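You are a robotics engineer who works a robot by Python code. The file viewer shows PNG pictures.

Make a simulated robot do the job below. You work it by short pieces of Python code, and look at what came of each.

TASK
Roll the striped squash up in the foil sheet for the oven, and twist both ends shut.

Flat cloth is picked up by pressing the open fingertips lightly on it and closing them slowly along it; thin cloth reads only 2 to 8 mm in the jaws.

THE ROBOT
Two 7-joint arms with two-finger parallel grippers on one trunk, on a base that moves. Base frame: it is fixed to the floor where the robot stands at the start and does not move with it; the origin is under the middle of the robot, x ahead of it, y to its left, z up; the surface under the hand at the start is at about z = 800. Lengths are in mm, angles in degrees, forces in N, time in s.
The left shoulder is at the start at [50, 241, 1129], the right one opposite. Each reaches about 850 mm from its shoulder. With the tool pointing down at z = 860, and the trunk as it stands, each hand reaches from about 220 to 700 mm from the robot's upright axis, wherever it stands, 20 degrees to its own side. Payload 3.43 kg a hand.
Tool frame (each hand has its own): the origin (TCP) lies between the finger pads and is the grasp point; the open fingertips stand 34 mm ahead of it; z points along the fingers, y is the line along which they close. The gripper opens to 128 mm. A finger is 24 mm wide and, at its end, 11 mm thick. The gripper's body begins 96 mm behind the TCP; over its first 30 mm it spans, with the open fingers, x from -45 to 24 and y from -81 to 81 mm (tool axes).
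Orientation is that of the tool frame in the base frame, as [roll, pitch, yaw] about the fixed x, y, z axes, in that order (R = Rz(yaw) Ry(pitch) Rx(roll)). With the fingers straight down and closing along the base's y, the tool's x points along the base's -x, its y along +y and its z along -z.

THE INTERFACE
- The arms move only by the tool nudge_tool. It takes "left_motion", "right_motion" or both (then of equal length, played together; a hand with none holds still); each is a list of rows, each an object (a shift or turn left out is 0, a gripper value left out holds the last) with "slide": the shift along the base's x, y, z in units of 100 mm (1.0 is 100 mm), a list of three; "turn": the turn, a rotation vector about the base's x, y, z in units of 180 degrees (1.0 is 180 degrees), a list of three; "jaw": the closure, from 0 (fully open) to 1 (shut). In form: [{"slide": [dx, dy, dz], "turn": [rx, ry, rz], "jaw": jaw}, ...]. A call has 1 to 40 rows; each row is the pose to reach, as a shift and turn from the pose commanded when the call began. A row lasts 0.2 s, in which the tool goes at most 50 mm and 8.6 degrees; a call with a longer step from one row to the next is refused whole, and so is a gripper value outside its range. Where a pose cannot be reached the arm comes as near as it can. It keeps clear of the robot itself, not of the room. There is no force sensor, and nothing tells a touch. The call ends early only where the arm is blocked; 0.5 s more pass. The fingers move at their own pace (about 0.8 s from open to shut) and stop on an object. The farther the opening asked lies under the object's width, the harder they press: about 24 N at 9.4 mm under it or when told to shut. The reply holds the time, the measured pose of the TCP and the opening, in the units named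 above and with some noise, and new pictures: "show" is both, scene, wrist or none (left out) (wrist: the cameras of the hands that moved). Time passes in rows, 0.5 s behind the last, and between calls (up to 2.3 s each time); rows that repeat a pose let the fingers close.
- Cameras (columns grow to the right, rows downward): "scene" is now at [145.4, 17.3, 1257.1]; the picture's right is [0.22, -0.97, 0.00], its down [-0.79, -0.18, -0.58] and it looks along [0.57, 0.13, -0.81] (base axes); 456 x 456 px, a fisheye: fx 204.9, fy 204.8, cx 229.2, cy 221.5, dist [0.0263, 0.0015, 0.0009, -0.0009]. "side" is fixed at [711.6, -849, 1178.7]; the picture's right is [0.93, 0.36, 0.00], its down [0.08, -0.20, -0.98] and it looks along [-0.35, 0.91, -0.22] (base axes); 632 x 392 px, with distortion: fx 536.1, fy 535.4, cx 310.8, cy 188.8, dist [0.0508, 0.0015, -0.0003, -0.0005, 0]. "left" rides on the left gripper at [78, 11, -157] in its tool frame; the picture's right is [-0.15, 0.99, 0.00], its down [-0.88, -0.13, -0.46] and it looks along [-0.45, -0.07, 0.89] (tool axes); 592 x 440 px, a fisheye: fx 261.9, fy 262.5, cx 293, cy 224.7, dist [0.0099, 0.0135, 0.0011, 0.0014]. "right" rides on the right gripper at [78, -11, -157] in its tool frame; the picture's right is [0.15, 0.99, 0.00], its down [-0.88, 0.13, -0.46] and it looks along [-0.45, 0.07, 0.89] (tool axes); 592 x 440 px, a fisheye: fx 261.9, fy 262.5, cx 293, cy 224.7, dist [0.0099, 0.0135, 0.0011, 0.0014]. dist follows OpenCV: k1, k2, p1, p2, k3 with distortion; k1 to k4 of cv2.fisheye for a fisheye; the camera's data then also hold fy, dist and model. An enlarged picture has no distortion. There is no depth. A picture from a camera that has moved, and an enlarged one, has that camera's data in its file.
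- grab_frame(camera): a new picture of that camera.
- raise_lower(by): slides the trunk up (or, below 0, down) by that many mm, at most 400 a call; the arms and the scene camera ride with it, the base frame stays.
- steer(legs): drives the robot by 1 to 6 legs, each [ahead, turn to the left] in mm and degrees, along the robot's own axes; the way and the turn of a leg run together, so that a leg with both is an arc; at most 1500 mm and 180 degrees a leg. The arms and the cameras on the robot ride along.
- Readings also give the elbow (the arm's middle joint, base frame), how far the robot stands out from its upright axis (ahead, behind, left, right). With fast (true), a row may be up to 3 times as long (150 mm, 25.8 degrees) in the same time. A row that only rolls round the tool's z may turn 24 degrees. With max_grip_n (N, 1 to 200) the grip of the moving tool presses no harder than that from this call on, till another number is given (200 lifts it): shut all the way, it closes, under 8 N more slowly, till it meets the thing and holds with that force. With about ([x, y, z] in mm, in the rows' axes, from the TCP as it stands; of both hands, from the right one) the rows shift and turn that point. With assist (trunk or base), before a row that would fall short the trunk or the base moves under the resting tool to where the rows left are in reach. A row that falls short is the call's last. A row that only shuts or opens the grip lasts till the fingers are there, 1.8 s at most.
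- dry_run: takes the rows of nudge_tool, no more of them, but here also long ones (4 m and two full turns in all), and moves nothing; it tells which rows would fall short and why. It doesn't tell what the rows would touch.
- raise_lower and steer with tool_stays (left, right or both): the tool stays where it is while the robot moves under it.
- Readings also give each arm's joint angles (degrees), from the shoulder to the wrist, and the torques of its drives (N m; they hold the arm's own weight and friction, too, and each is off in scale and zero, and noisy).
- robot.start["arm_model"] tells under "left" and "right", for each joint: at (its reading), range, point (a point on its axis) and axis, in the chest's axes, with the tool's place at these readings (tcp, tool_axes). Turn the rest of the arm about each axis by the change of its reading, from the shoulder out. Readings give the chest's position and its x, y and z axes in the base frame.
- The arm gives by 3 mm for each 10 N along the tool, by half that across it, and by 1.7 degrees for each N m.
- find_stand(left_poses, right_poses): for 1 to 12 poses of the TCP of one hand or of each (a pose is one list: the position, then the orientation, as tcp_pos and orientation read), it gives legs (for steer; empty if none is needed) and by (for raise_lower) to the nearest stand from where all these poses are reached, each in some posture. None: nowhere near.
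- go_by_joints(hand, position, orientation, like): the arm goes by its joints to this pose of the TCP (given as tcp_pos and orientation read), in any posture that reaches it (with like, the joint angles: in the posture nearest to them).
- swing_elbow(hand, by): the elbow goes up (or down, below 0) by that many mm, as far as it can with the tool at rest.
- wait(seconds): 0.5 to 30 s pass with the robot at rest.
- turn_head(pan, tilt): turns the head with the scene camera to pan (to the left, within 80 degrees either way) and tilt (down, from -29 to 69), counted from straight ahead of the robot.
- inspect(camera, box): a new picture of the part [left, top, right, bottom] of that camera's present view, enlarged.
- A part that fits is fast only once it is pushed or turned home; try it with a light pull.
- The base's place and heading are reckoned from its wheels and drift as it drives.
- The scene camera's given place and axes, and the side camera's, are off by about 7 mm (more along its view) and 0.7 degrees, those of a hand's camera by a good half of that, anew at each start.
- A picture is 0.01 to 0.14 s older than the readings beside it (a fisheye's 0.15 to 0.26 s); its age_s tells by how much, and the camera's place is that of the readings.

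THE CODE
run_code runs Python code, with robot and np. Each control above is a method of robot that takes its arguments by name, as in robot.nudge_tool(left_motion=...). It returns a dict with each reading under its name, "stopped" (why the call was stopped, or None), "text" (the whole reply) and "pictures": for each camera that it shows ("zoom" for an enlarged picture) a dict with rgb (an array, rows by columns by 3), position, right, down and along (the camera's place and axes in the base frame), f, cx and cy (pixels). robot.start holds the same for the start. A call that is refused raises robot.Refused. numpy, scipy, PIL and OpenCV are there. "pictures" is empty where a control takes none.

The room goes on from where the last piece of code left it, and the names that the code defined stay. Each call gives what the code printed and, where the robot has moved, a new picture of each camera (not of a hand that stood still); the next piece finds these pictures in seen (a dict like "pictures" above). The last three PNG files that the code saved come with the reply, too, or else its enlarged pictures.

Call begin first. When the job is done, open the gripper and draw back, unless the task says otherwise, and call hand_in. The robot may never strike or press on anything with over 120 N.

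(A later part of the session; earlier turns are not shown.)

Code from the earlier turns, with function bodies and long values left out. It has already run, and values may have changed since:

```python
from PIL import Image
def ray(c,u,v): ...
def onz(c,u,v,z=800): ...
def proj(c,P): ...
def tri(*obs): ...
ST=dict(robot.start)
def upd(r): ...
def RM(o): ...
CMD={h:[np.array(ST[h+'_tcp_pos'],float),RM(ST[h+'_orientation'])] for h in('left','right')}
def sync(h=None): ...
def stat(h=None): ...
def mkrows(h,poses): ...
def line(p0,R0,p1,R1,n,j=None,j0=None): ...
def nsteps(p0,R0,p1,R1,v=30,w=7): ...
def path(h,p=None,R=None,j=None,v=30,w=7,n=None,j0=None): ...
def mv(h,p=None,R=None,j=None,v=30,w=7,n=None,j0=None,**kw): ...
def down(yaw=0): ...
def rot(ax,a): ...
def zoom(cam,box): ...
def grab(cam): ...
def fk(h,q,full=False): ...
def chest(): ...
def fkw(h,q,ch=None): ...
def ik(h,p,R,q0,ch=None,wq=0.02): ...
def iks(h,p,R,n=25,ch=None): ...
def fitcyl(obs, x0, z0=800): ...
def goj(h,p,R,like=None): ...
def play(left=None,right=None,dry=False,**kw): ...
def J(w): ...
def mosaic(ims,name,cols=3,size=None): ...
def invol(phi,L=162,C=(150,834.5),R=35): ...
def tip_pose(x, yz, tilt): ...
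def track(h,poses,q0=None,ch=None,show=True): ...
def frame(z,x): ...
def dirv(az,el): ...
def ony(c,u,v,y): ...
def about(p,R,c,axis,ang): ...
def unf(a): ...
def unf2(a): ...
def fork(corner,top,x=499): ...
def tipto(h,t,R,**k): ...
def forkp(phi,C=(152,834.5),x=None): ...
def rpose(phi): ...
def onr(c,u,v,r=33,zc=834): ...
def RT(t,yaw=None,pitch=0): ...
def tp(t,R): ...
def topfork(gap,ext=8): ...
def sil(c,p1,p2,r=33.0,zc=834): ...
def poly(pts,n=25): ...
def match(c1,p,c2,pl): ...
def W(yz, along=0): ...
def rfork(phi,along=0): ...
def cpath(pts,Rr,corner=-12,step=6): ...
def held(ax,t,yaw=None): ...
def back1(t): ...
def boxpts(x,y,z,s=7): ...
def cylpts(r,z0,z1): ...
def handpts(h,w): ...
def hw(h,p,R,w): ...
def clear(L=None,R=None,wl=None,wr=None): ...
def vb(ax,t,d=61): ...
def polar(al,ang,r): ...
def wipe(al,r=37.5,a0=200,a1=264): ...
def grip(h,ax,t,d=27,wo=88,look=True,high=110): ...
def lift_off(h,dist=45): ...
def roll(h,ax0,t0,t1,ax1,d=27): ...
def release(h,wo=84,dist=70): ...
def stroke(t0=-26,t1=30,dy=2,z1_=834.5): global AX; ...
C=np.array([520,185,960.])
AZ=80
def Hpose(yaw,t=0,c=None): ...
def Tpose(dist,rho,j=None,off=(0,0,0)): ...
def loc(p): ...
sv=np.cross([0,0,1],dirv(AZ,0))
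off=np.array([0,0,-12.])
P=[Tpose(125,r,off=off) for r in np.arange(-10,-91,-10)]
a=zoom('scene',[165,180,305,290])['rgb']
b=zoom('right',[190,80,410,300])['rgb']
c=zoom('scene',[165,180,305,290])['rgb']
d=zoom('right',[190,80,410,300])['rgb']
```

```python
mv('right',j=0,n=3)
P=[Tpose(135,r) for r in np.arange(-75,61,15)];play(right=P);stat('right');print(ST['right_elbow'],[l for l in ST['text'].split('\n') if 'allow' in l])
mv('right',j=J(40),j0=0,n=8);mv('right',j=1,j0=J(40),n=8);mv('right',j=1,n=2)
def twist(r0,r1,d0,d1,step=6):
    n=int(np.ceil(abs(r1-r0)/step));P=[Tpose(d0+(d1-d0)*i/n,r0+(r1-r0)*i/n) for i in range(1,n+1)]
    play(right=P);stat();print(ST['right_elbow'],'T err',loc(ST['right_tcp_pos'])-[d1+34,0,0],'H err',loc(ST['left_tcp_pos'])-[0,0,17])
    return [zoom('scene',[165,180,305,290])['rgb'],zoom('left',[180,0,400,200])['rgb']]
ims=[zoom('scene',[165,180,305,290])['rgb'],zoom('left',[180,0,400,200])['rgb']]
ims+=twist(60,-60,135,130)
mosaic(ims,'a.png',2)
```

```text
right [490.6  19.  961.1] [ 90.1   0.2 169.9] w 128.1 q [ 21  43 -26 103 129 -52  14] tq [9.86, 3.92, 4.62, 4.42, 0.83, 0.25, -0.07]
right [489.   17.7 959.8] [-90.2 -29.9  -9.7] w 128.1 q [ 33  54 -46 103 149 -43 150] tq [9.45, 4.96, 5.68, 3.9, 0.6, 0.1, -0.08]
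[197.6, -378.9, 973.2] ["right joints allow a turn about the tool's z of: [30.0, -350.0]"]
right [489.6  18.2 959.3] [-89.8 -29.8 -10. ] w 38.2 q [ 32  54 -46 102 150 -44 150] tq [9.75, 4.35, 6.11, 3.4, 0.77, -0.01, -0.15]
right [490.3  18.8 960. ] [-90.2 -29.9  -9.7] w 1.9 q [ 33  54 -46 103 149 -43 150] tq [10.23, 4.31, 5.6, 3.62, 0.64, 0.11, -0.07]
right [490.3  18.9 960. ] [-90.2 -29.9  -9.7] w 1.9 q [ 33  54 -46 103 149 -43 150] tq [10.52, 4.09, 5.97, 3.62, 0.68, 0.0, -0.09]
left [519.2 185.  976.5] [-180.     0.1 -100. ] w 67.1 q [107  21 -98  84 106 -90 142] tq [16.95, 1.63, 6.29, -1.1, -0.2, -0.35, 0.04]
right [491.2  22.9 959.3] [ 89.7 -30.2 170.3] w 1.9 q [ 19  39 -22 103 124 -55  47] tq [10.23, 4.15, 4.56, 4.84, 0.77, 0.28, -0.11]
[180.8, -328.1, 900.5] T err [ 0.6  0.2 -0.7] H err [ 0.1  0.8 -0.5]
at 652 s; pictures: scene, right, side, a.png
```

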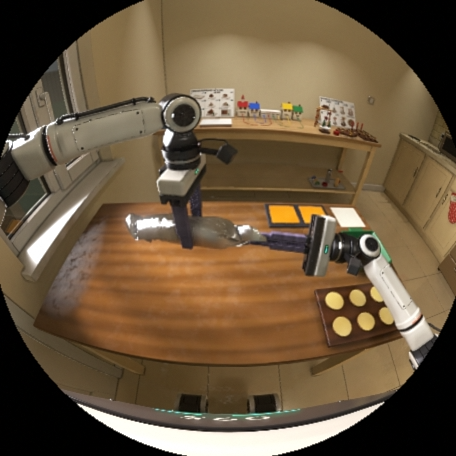

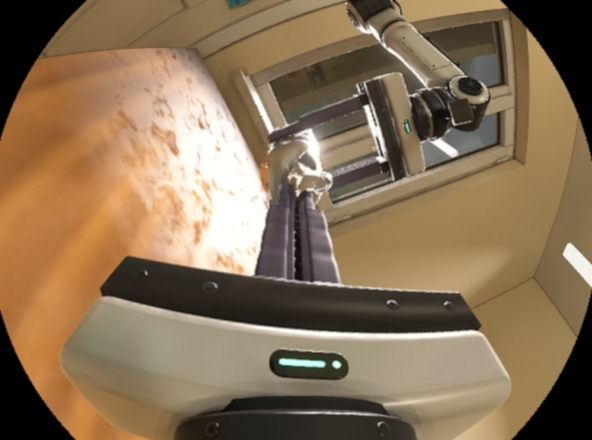

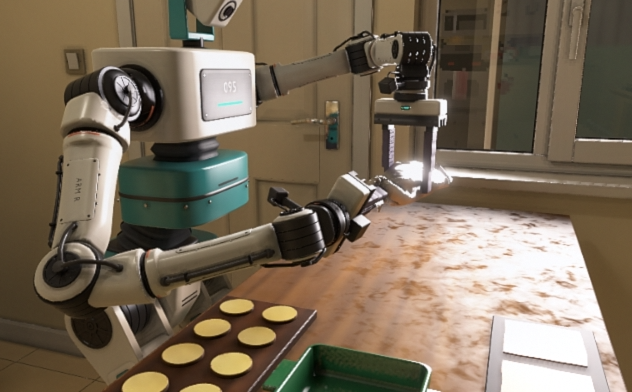

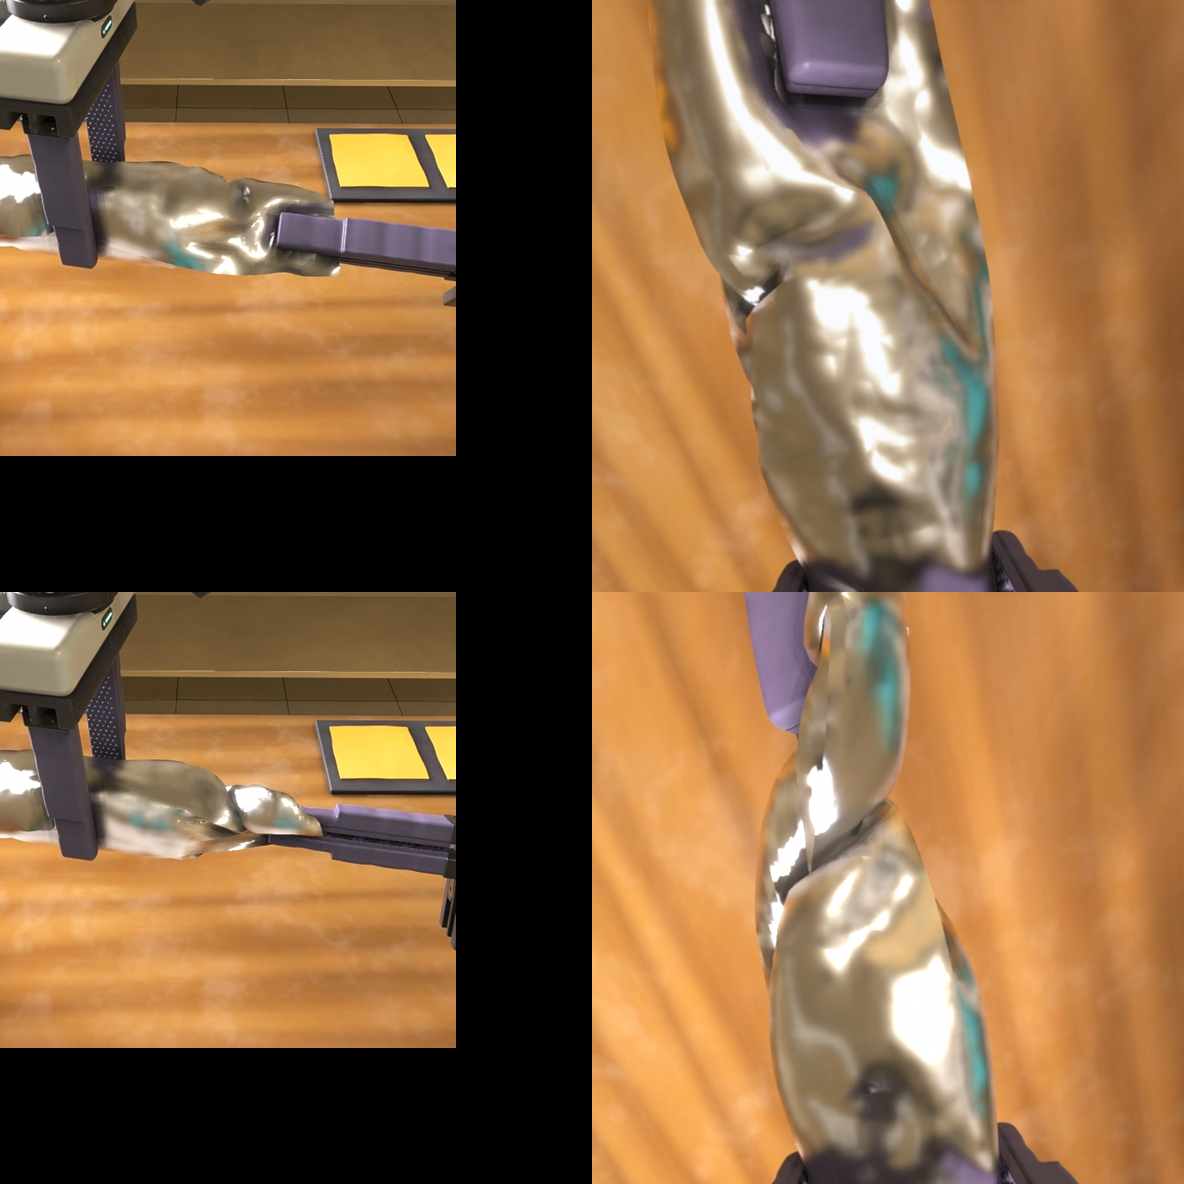

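```python
ims=twist(-60,-165,130,125)
if ST['right_elbow'][2]<885: r=upd(robot.swing_elbow(hand='right',by=35));print(ST['right_elbow'])
ims+=twist(-165,-260,125,120)
mosaic(ims,'a.png',2)
```

```text
left [519.5 183.9 976.6] [180.   -0.1 -99.7] w 67.1 q [106  21 -98  84 106 -90 142] tq [16.79, 1.7, 5.95, -0.86, -0.23, -0.65, -0.03]
right [492.6  28.4 958.7] [ 90.5  74.9 170.6] w 1.9 q [ 16  26 -10 103 109 -66 -51] tq [10.59, 3.54, 4.19, 5.24, 0.63, 0.59, -0.05]
[173.0, -271.2, 861.4] T err [-0.  -0.2 -1.3] H err [ 1.2  0.3 -0.4]
[184.0, -322.5, 899.0]
left [519.4 184.2 976.5] [180.    0.  -99.8] w 67.1 q [107  21 -98  84 106 -90 142] tq [16.69, 1.55, 6.39, -0.91, -0.08, -0.28, 0.0]
right [493.2  33.3 960.3] [-90.    9.9 -10. ] w 1.9 q [  16   27  -12  102  110  -65 -146] tq [9.49, 2.35, 4.36, 4.85, 0.89, 0.55, -0.1]
[176.4, -273.6, 865.2] T err [0.  0.1 0.3] H err [ 0.9  0.5 -0.5]
at 660 s; pictures: scene, right, side, a.png
```

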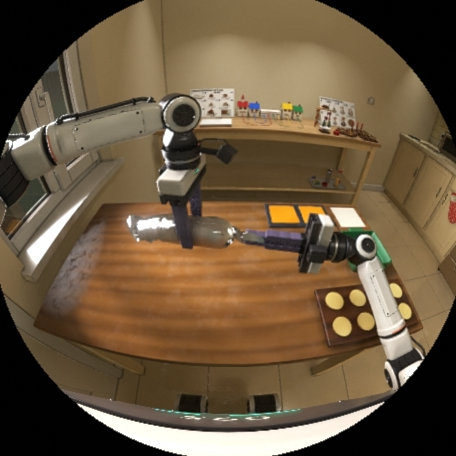

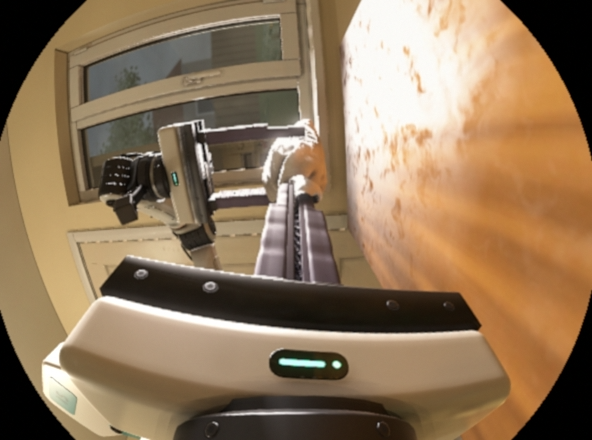

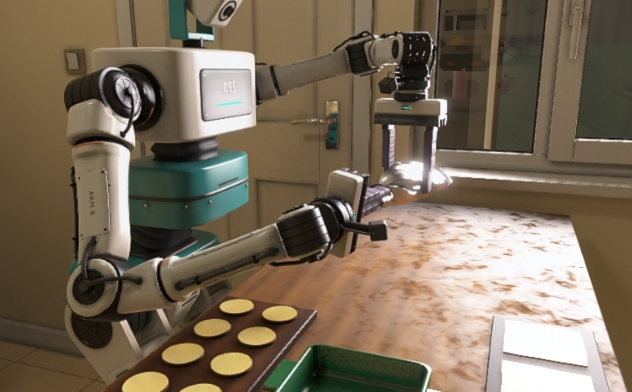

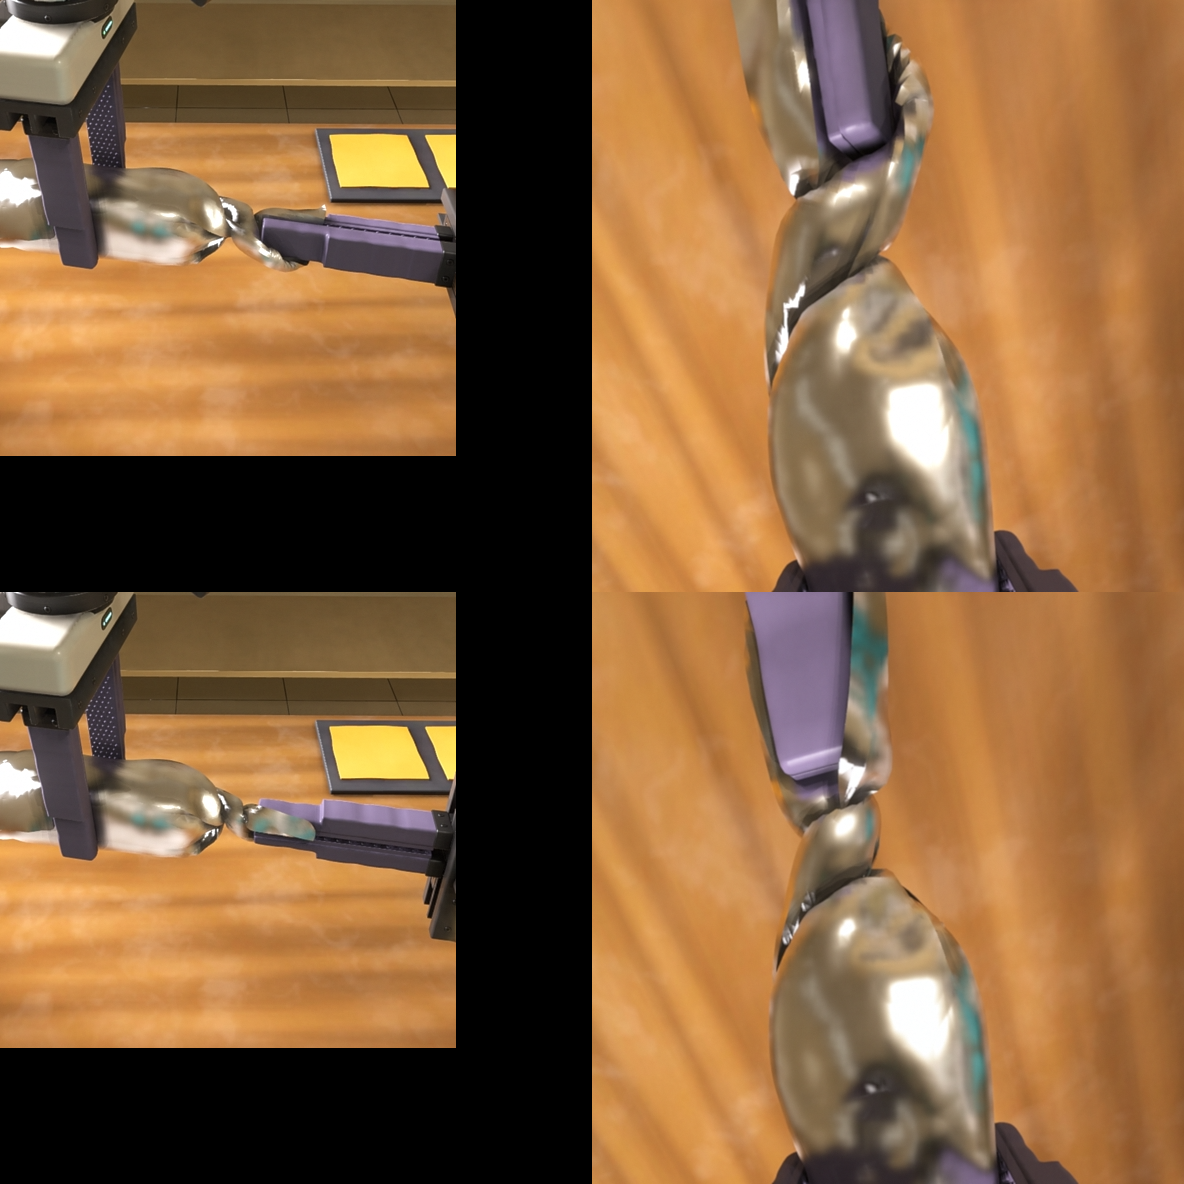

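```python
ims=twist(-260,-278,120,119)[:0]
r=upd(robot.swing_elbow(hand='right',by=25));print(ST['right_elbow'])
mv('right',j=J(22),j0=1,n=6)
ims+=[zoom('scene',[165,180,305,290])['rgb'],zoom('left',[180,0,400,200])['rgb']]
mv('right',*Tpose(190,-278)[:2],v=6)
mv('right',j=J(100),n=3)
robot.wait(seconds=2)
ims+=[zoom('scene',[165,180,305,290])['rgb'],zoom('left',[180,0,400,200])['rgb']]
mosaic(ims,'a.png',2)
zr=zoom('right',[220,90,380,250])
Image.fromarray(zr['rgb']).save('b.png')
```

```text
left [519.5 184.3 976.5] [180.    0.  -99.8] w 67.1 q [107  21 -98  84 106 -90 142] tq [17.02, 0.94, 6.32, -0.89, -0.07, -0.23, 0.02]
right [493.9  34.7 959.8] [-90.4  -8.1  -9.9] w 1.9 q [  16   25  -10  103  108  -66 -163] tq [10.22, 2.02, 2.96, 5.32, 0.8, 0.5, -0.1]
[177.0, -266.4, 862.3] T err [-0.5 -0.4 -0.2] H err [ 0.8  0.4 -0.5]
[183.9, -297.2, 879.6]
right [493.8  34.8 960.2] [-90.3  -7.8  -9.9] w 21.2 q [  18   32  -17  103  115  -59 -166] tq [9.89, 2.67, 3.89, 5.55, 0.85, 0.45, -0.1]
right [480.8 -35.9 961.1] [-90.3  -7.8  -9.9] w 21.7 q [  12   36   -6  102  121  -68 -169] tq [9.29, 4.97, 3.69, 4.39, 0.95, 0.27, -0.18]
right [481.3 -35.4 960.5] [-89.7  -8.2 -10. ] w 100.0 q [  12   36   -6  101  122  -68 -170] tq [8.94, 4.99, 3.96, 5.11, 0.89, 0.43, -0.08]
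at 670 s; pictures: scene, right, side, a.png, b.png
```

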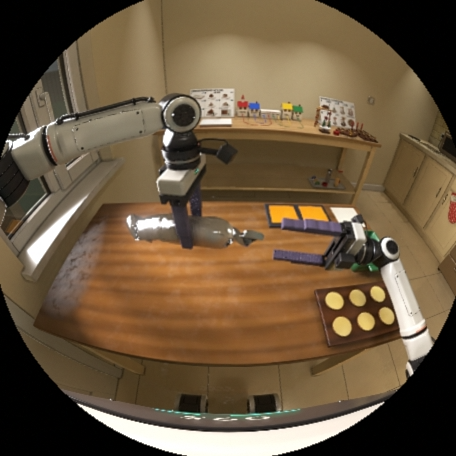

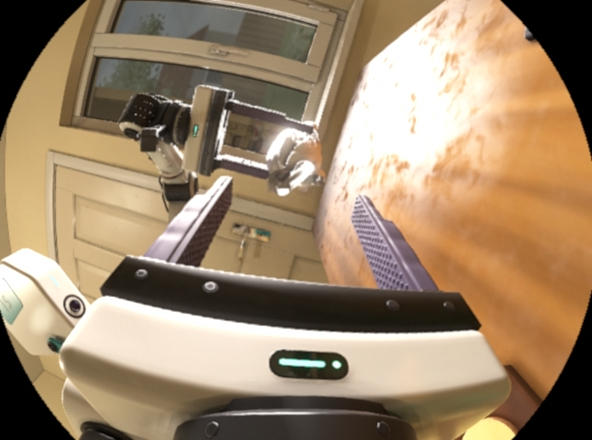

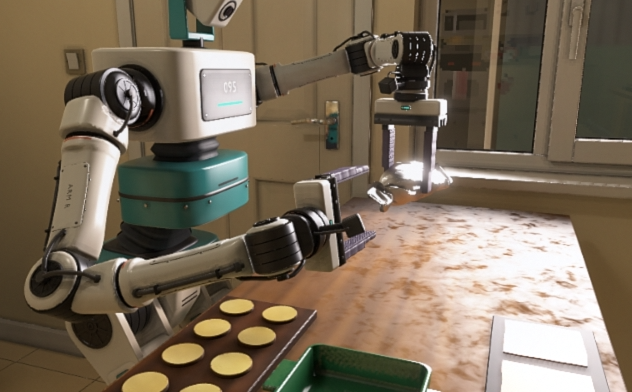

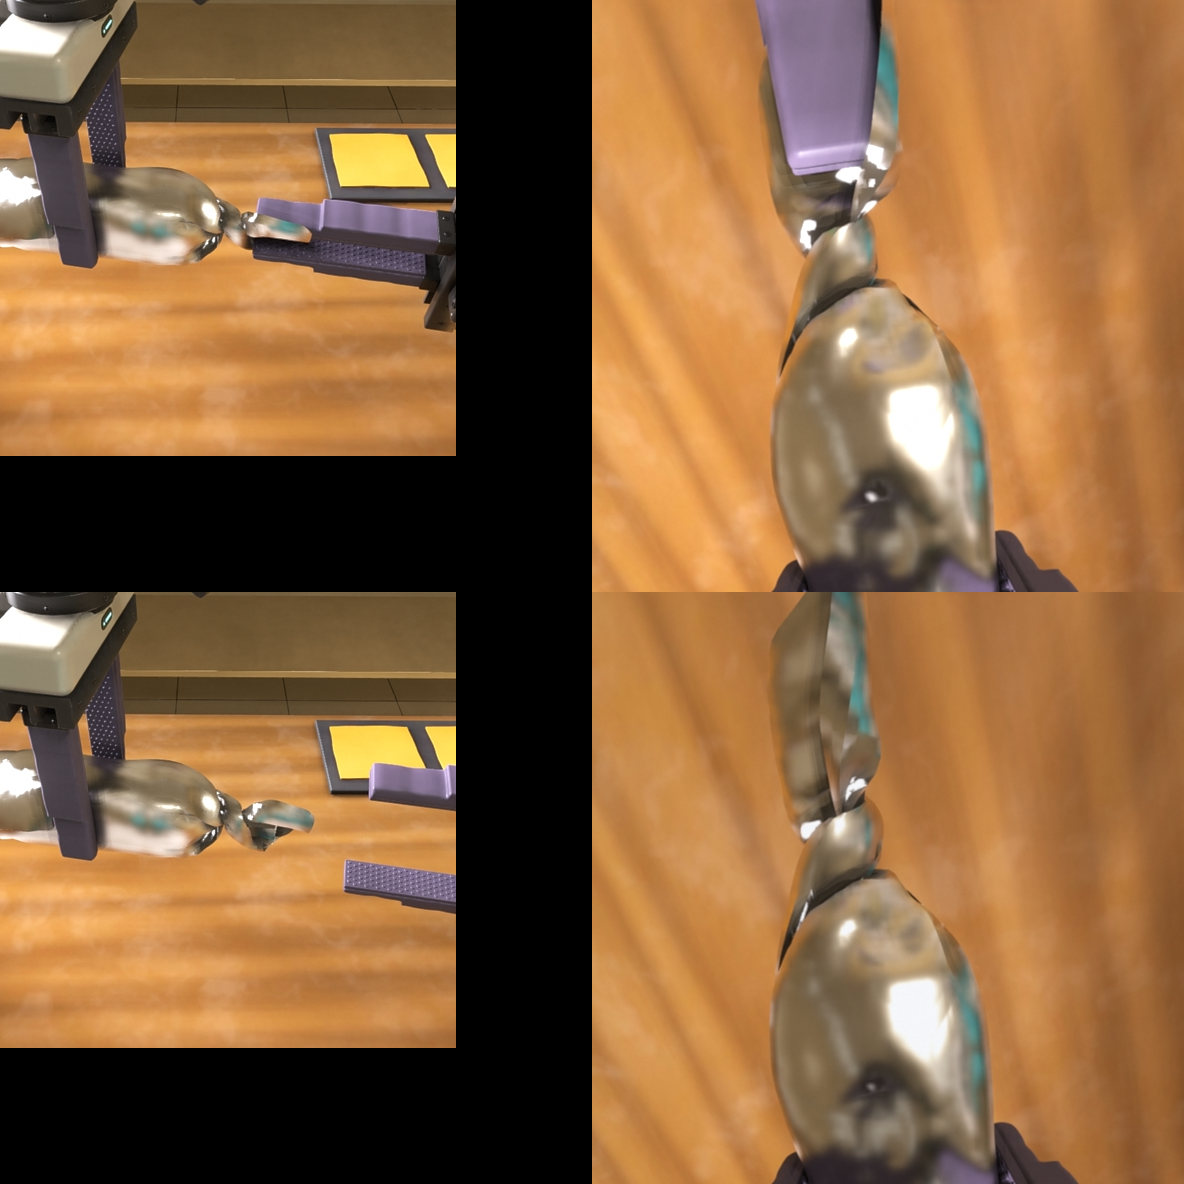

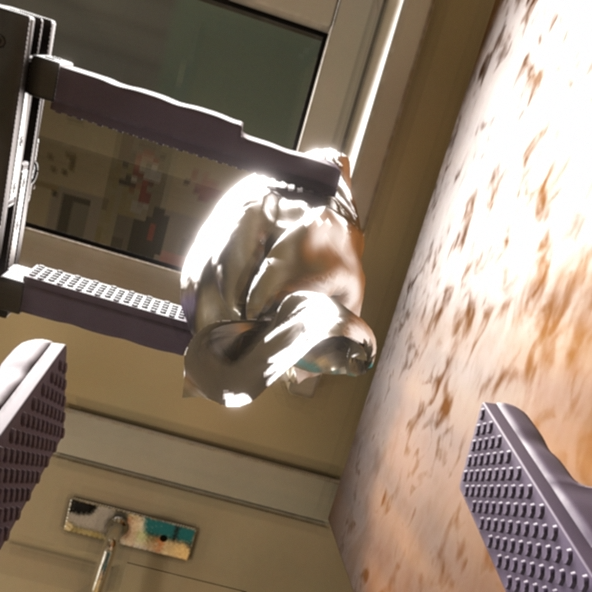

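```python
import inspect as _i
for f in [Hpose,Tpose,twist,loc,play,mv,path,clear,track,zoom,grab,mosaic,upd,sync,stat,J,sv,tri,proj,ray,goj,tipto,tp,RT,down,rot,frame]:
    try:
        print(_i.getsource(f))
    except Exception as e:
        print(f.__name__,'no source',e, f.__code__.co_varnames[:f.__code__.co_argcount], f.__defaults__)
stat()
print(C,AZ)
```

```text
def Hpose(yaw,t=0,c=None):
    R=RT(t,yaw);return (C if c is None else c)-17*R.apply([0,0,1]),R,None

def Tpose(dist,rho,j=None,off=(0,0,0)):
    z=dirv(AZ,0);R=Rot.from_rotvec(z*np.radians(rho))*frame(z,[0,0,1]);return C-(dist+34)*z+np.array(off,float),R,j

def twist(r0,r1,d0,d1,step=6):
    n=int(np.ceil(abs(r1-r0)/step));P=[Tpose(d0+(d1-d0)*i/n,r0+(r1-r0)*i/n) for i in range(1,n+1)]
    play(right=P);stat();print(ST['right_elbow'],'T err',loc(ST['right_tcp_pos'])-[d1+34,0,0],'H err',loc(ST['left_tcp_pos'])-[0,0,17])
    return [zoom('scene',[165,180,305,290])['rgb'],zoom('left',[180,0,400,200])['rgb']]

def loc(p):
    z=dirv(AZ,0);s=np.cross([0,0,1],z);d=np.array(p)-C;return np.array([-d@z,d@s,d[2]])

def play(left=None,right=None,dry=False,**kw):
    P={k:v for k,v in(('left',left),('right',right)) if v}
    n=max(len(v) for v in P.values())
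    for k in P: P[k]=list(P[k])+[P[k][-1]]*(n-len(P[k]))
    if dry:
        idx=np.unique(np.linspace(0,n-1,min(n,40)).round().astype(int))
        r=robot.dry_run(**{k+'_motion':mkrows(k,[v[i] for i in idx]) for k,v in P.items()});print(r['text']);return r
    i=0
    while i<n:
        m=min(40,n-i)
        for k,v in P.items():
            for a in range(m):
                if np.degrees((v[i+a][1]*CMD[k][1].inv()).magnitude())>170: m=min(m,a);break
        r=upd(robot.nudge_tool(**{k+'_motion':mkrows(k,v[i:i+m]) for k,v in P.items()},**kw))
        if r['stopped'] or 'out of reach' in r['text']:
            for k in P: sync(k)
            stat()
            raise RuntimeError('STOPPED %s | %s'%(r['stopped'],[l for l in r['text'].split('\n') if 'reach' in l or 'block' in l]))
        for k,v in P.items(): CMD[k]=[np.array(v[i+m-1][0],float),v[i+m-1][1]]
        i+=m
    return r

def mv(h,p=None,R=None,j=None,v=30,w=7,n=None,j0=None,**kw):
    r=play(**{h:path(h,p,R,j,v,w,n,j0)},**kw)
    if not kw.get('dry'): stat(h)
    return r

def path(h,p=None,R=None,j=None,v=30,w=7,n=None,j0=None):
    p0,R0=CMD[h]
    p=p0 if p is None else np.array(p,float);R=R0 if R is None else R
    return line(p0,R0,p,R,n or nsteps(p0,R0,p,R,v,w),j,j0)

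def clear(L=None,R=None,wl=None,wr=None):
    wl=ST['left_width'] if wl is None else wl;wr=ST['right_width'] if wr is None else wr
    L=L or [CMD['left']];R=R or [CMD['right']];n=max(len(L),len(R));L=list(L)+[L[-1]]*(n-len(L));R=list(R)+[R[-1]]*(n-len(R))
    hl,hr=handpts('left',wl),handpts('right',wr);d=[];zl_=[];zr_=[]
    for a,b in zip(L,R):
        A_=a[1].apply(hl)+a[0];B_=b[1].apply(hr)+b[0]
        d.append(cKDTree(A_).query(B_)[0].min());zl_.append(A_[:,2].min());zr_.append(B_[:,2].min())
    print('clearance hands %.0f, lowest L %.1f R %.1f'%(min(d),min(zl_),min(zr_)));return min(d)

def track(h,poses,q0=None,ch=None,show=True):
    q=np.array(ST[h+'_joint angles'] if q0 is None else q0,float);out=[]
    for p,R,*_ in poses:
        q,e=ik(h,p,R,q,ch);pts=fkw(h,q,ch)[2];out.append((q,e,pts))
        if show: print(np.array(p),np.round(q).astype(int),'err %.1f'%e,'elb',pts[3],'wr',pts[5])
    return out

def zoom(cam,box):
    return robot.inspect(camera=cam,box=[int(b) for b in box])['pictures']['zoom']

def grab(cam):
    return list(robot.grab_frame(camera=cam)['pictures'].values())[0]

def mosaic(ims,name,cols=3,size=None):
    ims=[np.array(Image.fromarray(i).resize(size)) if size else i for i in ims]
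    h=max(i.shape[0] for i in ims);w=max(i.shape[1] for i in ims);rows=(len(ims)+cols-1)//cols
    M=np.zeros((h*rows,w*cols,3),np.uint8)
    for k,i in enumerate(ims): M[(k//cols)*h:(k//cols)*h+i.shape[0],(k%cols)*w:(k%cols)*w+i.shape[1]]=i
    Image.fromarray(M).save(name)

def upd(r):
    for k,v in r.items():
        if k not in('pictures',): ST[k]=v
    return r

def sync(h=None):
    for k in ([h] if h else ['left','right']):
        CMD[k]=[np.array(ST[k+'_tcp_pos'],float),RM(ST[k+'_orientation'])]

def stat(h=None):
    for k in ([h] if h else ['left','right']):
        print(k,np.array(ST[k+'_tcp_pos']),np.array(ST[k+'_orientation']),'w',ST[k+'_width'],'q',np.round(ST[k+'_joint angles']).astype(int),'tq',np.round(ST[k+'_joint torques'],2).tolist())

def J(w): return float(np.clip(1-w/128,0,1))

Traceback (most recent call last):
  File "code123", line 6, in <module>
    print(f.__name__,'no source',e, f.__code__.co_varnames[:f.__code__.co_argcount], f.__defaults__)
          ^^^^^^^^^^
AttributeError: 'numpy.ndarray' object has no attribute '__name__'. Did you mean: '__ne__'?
at 670 s; pictures: none, as the robot has not moved
```

```python
stat()
print(C,AZ,ST['right_elbow'],ST['left_elbow'])
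mosaic([grab('scene')['rgb'],grab('side')['rgb'],grab('left')['rgb'],grab('right')['rgb']],'a.png',cols=2)
mosaic([zoom('scene',[150,160,330,300])['rgb']],'b.png',cols=1)
```

```text
left [519.4 184.3 976.5] [180.    0.  -99.9] w 67.1 q [107  21 -98  84 106 -90 142] tq [16.95, 1.1, 6.51, -0.88, -0.04, -0.13, 0.02]
right [481.3 -35.4 960.5] [-89.7  -8.2 -10. ] w 100.0 q [  12   36   -6  101  122  -68 -170] tq [8.94, 4.99, 3.96, 5.11, 0.89, 0.43, -0.08]
[520. 185. 960.] 80 [153.8, -318.9, 884.7] [361.6, 435.9, 1209.4]
at 670 s; pictures: a.png, b.png
```

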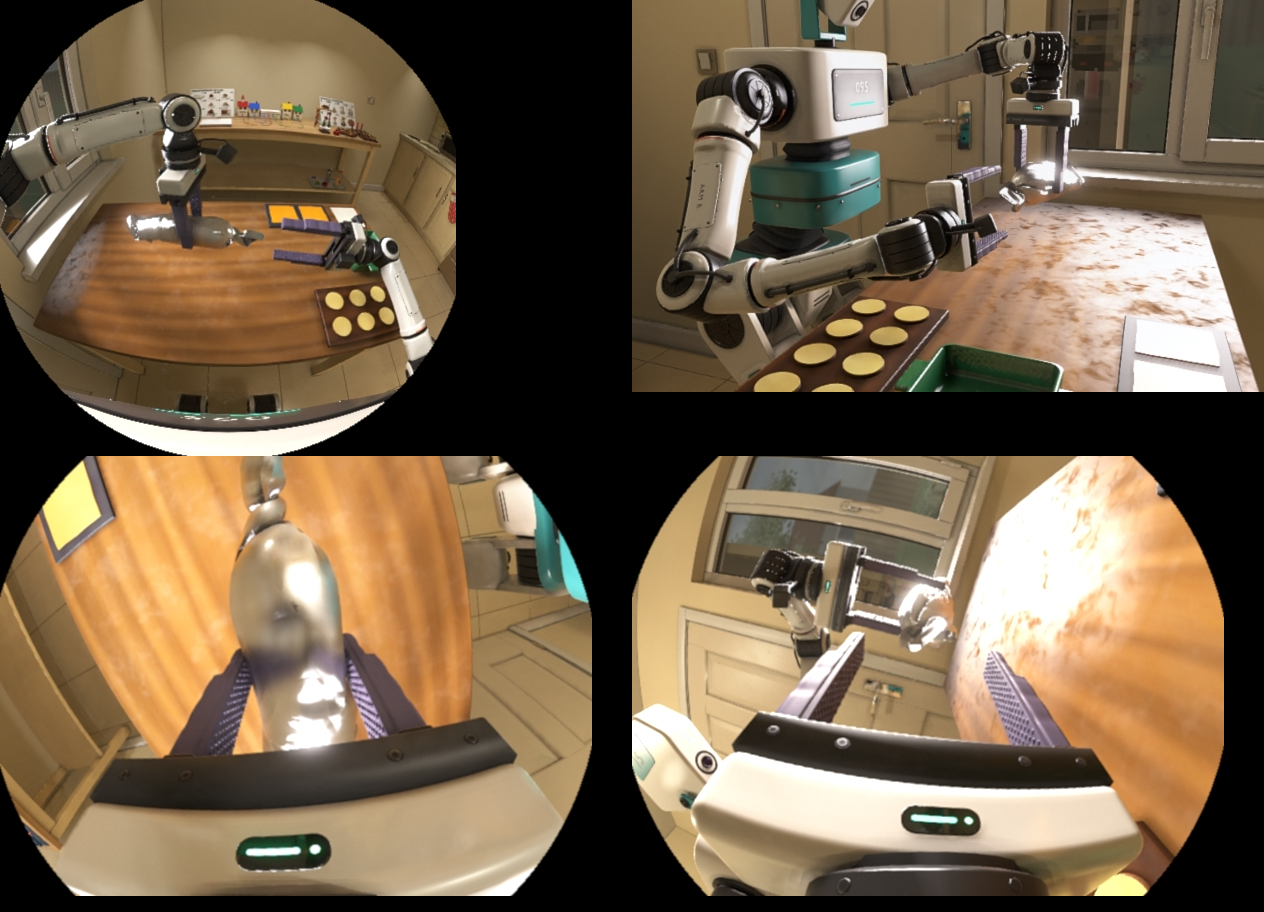

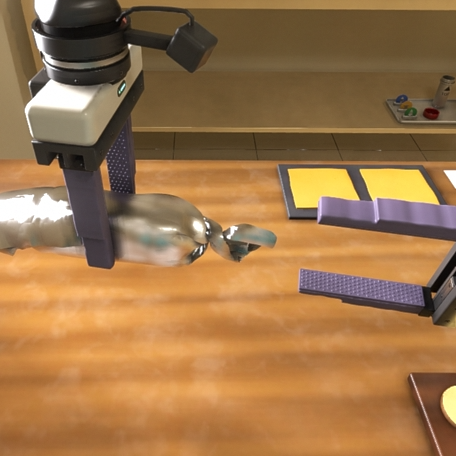

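```python
P=[Tpose(d,-278) for d in np.arange(200,261,15)]
play(right=P);stat();print(ST['right_elbow'])
PL=[Hpose(y) for y in np.arange(76,-101,-4)]
clear(L=PL)
out=track('left',PL[::5]+[PL[-1]])
play(left=PL[:22],dry=True)
```

```text
left [519.4 184.4 976.4] [180.    0.  -99.9] w 67.1 q [106  21 -98  84 106 -90 142] tq [16.9, 0.94, 6.55, -0.91, -0.04, -0.14, 0.03]
right [ 468.2 -106.2  960.1] [-89.7  -8.2 -10. ] w 100.0 q [   8   35    7   97  123  -82 -170] tq [8.72, 6.93, 3.74, 5.12, 1.03, 0.41, -0.04]
[139.0, -322.3, 881.0]
clearance hands 180, lowest L 943.0 R 874.2
[520. 185. 977.] [106  21 -98  84 105 -90 137] err 0.0 elb [ 359.8  439.3 1208.6] wr [ 520.   184.9 1213. ]
[520. 185. 977.] [105  21 -96  84 104 -91 118] err 0.0 elb [ 360.8  439.8 1204.4] wr [ 520.  185. 1213.]
[520. 185. 977.] [104  21 -95  84 103 -92  98] err 0.0 elb [ 361.7  440.2 1200.4] wr [ 520.  185. 1213.]
[520. 185. 977.] [104  22 -94  84 102 -92  78] err 0.0 elb [ 362.5  440.5 1196.6] wr [ 520.  185. 1213.]
[520. 185. 977.] [103  22 -93  84 102 -93  58] err 0.0 elb [ 363.2  440.7 1193. ] wr [ 520.  185. 1213.]
[520. 185. 977.] [102  22 -92  84 101 -94  38] err 0.0 elb [ 363.9  440.9 1189.7] wr [ 520.  185. 1213.]
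[520. 185. 977.] [101  22 -91  84 100 -94  18] err 0.0 elb [ 364.5  441.  1186.6] wr [ 520.  185. 1213.]
[520. 185. 977.] [101  22 -90  84 100 -95  -1] err 0.0 elb [ 365.1  441.  1183.6] wr [ 520.   185.1 1213. ]
[520. 185. 977.] [100  22 -89  84  99 -96 -21] err 0.0 elb [ 365.6  441.  1180.9] wr [ 520.   185.1 1213. ]
[520. 185. 977.] [100  22 -88  84  99 -96 -37] err 0.0 elb [ 366.   441.  1178.8] wr [ 520.   185.1 1213. ]
every row is in reach
at 671 s; pictures: scene, right, side
```

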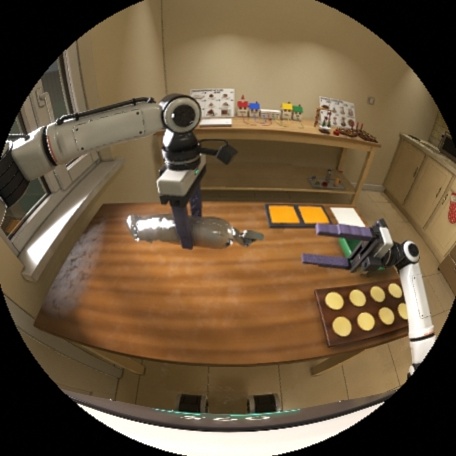

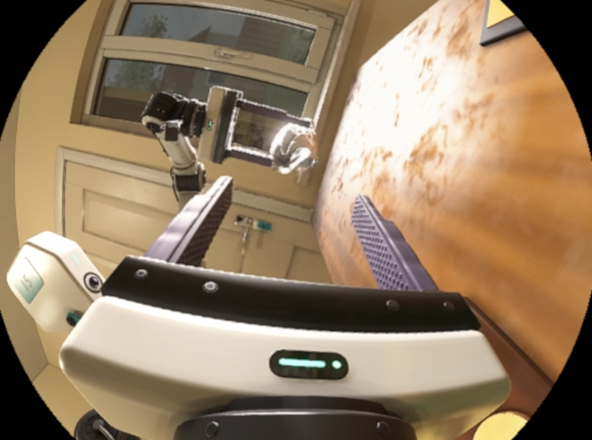

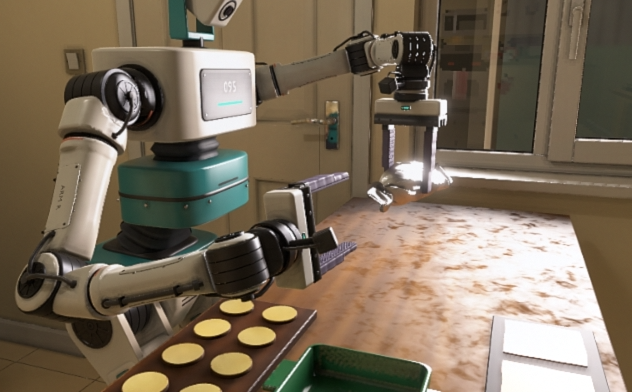

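```python
upd(robot.swing_elbow(hand='right',by=40))
play(left=[Hpose(y) for y in np.arange(76,-1,-4)]);stat();print(ST['right_elbow'],ST['left_elbow'])
cs=grab('side');cr=grab('right');print(proj(cs,C),proj(cr,C))
u,v=proj(cs,C);zs=zoom('side',[u-110,v-70,u+110,v+70])
u,v=proj(cr,C);zr=zoom('right',[u-130,max(0,v-130),u+130,v+130])
mosaic([zs['rgb'],zr['rgb']],'a.png',cols=2)
```

```text
left [520.1 184.7 977.8] [180.   -0.1 180. ] w 67.1 q [102  22 -92  84 101 -94  62] tq [17.31, 1.39, 6.51, -0.05, -0.11, -0.05, 0.09]
right [ 468.3 -106.1  960.2] [-89.8  -8.2 -10. ] w 100.0 q [   8   39    3   97  127  -78 -172] tq [8.54, 7.13, 4.14, 4.7, 0.98, 0.35, -0.06]
[134.8, -335.6, 895.4] [364.9, 440.8, 1190.0]
[407.2 182.1] [293.7 146.8]
at 676 s; pictures: scene, left, side, a.png
```

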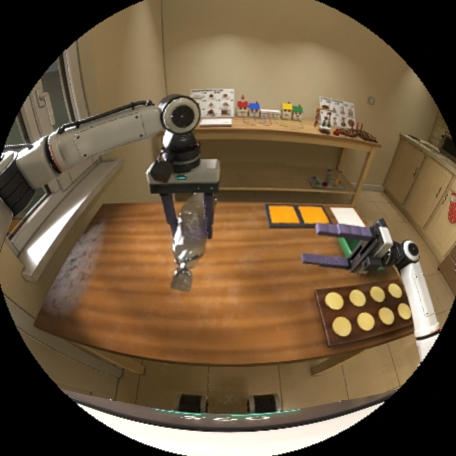

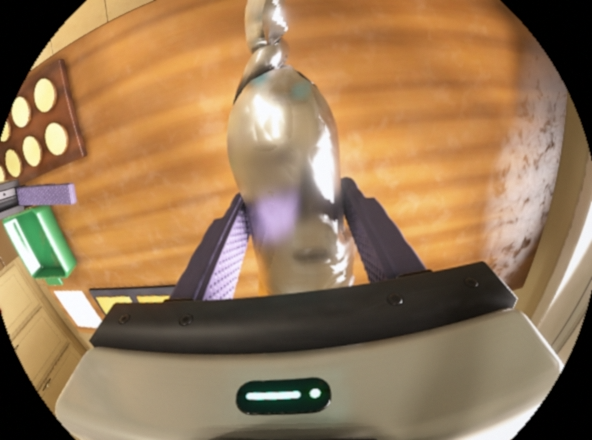

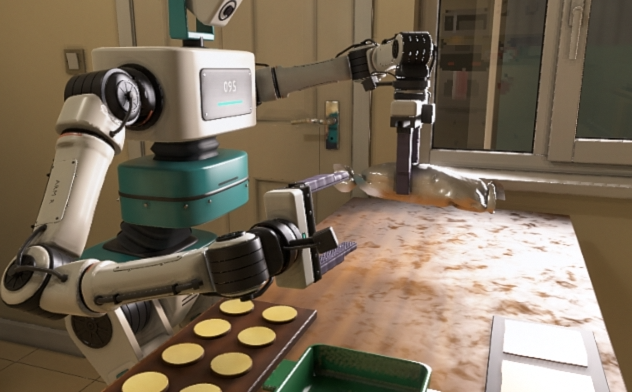

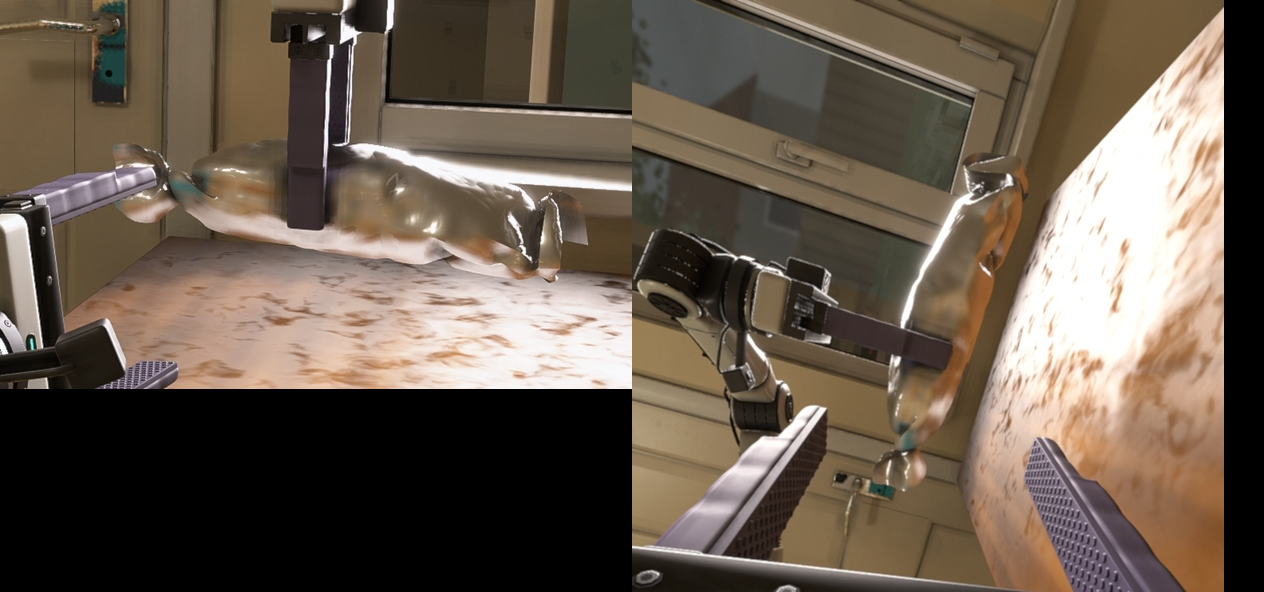

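```python
def ony(c,u,v,y=185):
    o,d=ray(c,u,v);return o+d*(y-o[1])/d[1]
for n,(u,v) in dict(top0=(350,143),top1=(420,157),top2=(470,175),top3=(520,185),topend=(555,193),corner=(587,240),botend=(555,280),bot3=(520,275),bot2=(470,268),bot1=(420,264),bot0=(310,252),neck=(172,182),ntail=(115,150),nsh=(200,160)).items():
    print(n,np.round(ony(zs,u,v)-C))
play(left=[Hpose(y) for y in np.arange(-4,-101,-4)]);stat();print(ST['right_elbow'],ST['left_elbow'])
cr=grab('right');u,v=proj(cr,C-130*dirv(AZ,0))
zr=zoom('right',[u-80,max(0,v-80),u+80,v+80]);zc=zoom('scene',[165,180,305,290]);zl=zoom('left',[150,200,450,400])
cs=grab('side');u,v=proj(cs,C);zs2=zoom('side',[u-70,v-50,u+50,v+50])
mosaic([zc['rgb'],zr['rgb'],zs2['rgb']],'a.png',cols=3)
```

```text
top0 [21.  0. 39.]
top1 [69.  0. 32.]
top2 [103.   0.  22.]
top3 [136.   0.  17.]
topend [159.   0.  13.]
corner [181.   0. -17.]
botend [163.   0. -47.]
bot3 [140.   0. -45.]
bot2 [107.   0. -44.]
bot1 [ 73.   0. -44.]
bot0 [ -4.   0. -42.]
neck [-108.    0.    2.]
ntail [-152.    0.   23.]
nsh [-87.   0.  19.]
left [520.1 183.5 975.7] [-179.8   -0.1   80. ] w 67.1 q [ 99  22 -87  84  98 -97 -37] tq [16.61, 0.58, 6.81, 0.26, -0.16, -0.2, 0.02]
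right [ 468.3 -106.   960.2] [-89.8  -8.2 -10. ] w 100.0 q [   8   40    3   97  127  -78 -172] tq [8.64, 6.83, 4.42, 4.76, 0.96, 0.3, -0.14]
[135.9, -339.6, 895.9] [364.3, 439.3, 1172.2]
at 682 s; pictures: scene, left, side, a.png
```

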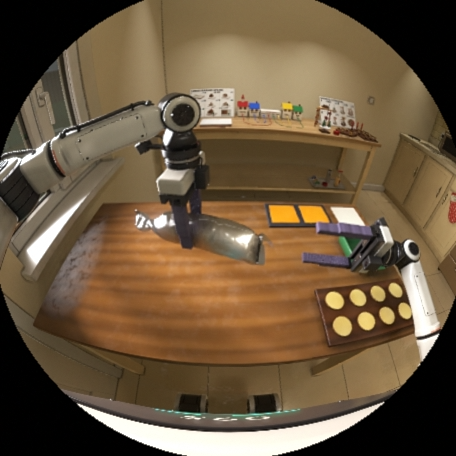

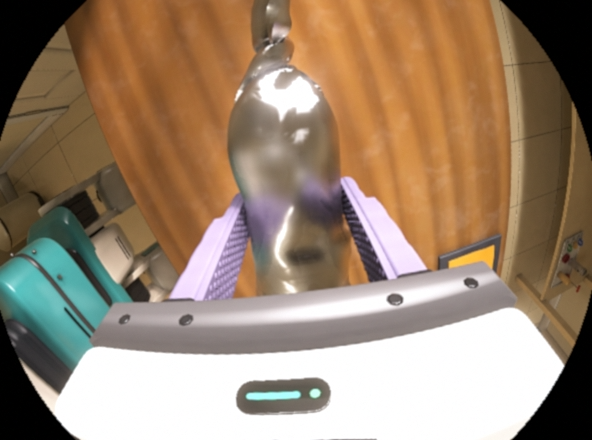

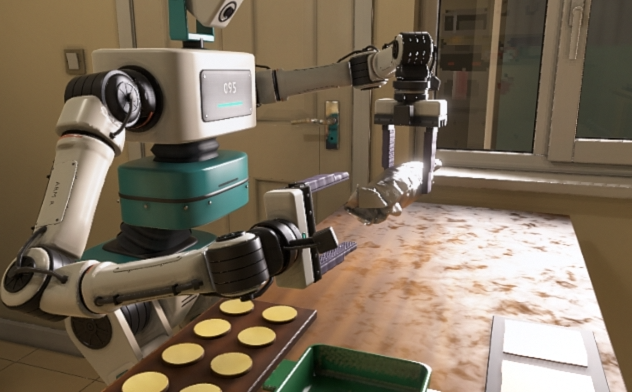

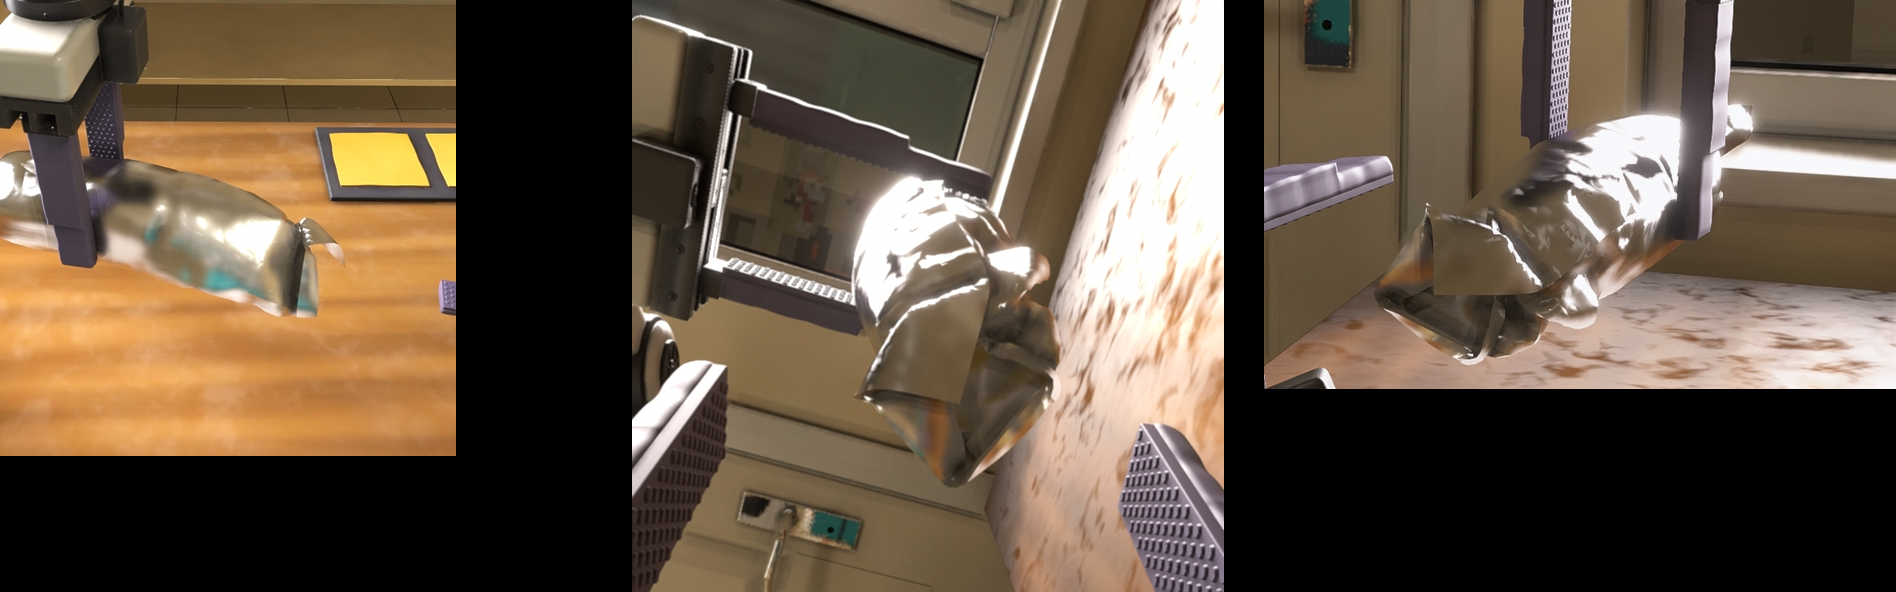

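```python
for n,obs in dict(top=((zc,302,220),(zr,230,397),(zs2,164,207)),flap=((zc,345,265),(zr,329,401),(zs2,171,294)),near=((zc,310,315),(zr,326,486),(zs2,112,295)),bot=((zr,423,385),(zs2,206,362)),oc=((zr,413,265),(zs2,331,310)),b2=((zr,425,340),(zs2,262,348)),f2=((zr,352,285),(zs2,280,290))).items():
    p,e=tri(*obs);print(n,np.round(loc(p)),e)
# left finger tips for calibration
RL=CMD['left'][1];pl=np.array(ST['left_tcp_pos'])
for s in(1,-1):
    t=pl+RL.apply([0,s*(33.5+11),34]);print(loc(t),proj(zc,t),proj(zr,t),proj(zs2,t))
print([round(x) for x in Tpose(200,0)[1].apply([0,1,0])*100], Tpose(200,0)[1].apply([1,0,0]))
```

```text
top [153.  23.  25.] [17.7, 7.6, 11.0]
flap [183.   9. -11.] [6.2, 2.5, 5.7]
near [162.  48. -22.] [6.2, 3.0, 6.2]
bot [197.  -9. -37.] [0.6, 0.6]
oc [100. -28. -36.] [3.2, 3.2]
b2 [139. -10. -45.] [0.8, 0.8]
f2 [156. -25. -12.] [0.1, 0.1]
[  1.5 -44.9 -18.3] [120.5 199.7] [359.7 185.6] [439.1 241. ]
[  1.5  44.1 -18.3] [ 84.  282.6] [307.5 355. ] [273.  220.8]
[98, -17, 0] [0. 0. 1.]
at 682 s; pictures: none, as the robot has not moved
```

```python
P=[Tpose(260-min(30,i*5),-278,J(100),off=(0,0,min(30,i*5))) for i in range(1,7)]+[Tpose(230,r,J(100),off=(0,0,30)) for r in np.arange(-266,1,14)]
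hr=handpts('right',100)
def boxd(A,lo,hi): return np.linalg.norm(np.maximum(0,np.maximum(np.array(lo)-A,A-np.array(hi))),axis=1).min()
print(min(boxd(p[1].apply(hr)+p[0],[510,-410,800],[690,-220,870]) for p in P), P[-1][1].as_euler('xyz',degrees=True))
clear(R=P,wr=100)
play(right=P[:16]);stat('right');print(ST['right_elbow'])
play(right=P[16:]);stat('right');print(ST['right_elbow'])
print(loc(ST['right_tcp_pos']))
```

```text
28.547040816543394 [-100.  -90.    0.]
clearance hands 185, lowest L 943.0 R 879.2
right [473.5 -75.6 989.7] [ 90.   49.7 169.9] w 100.0 q [ 15  56 -16 102 143 -60 -41] tq [8.99, 7.81, 5.55, 3.16, 0.94, 0.28, -0.08]
[147.0, -396.0, 961.0]
right [473.9 -75.7 989.9] [-108.2  -89.8    8.1] w 100.0 q [ 16  58 -19 102 146 -59  97] tq [9.28, 7.15, 5.44, 2.83, 0.83, 0.17, -0.1]
[146.8, -399.2, 968.9]
[264.7   0.1  29.9]
at 688 s; pictures: scene, right, side
```

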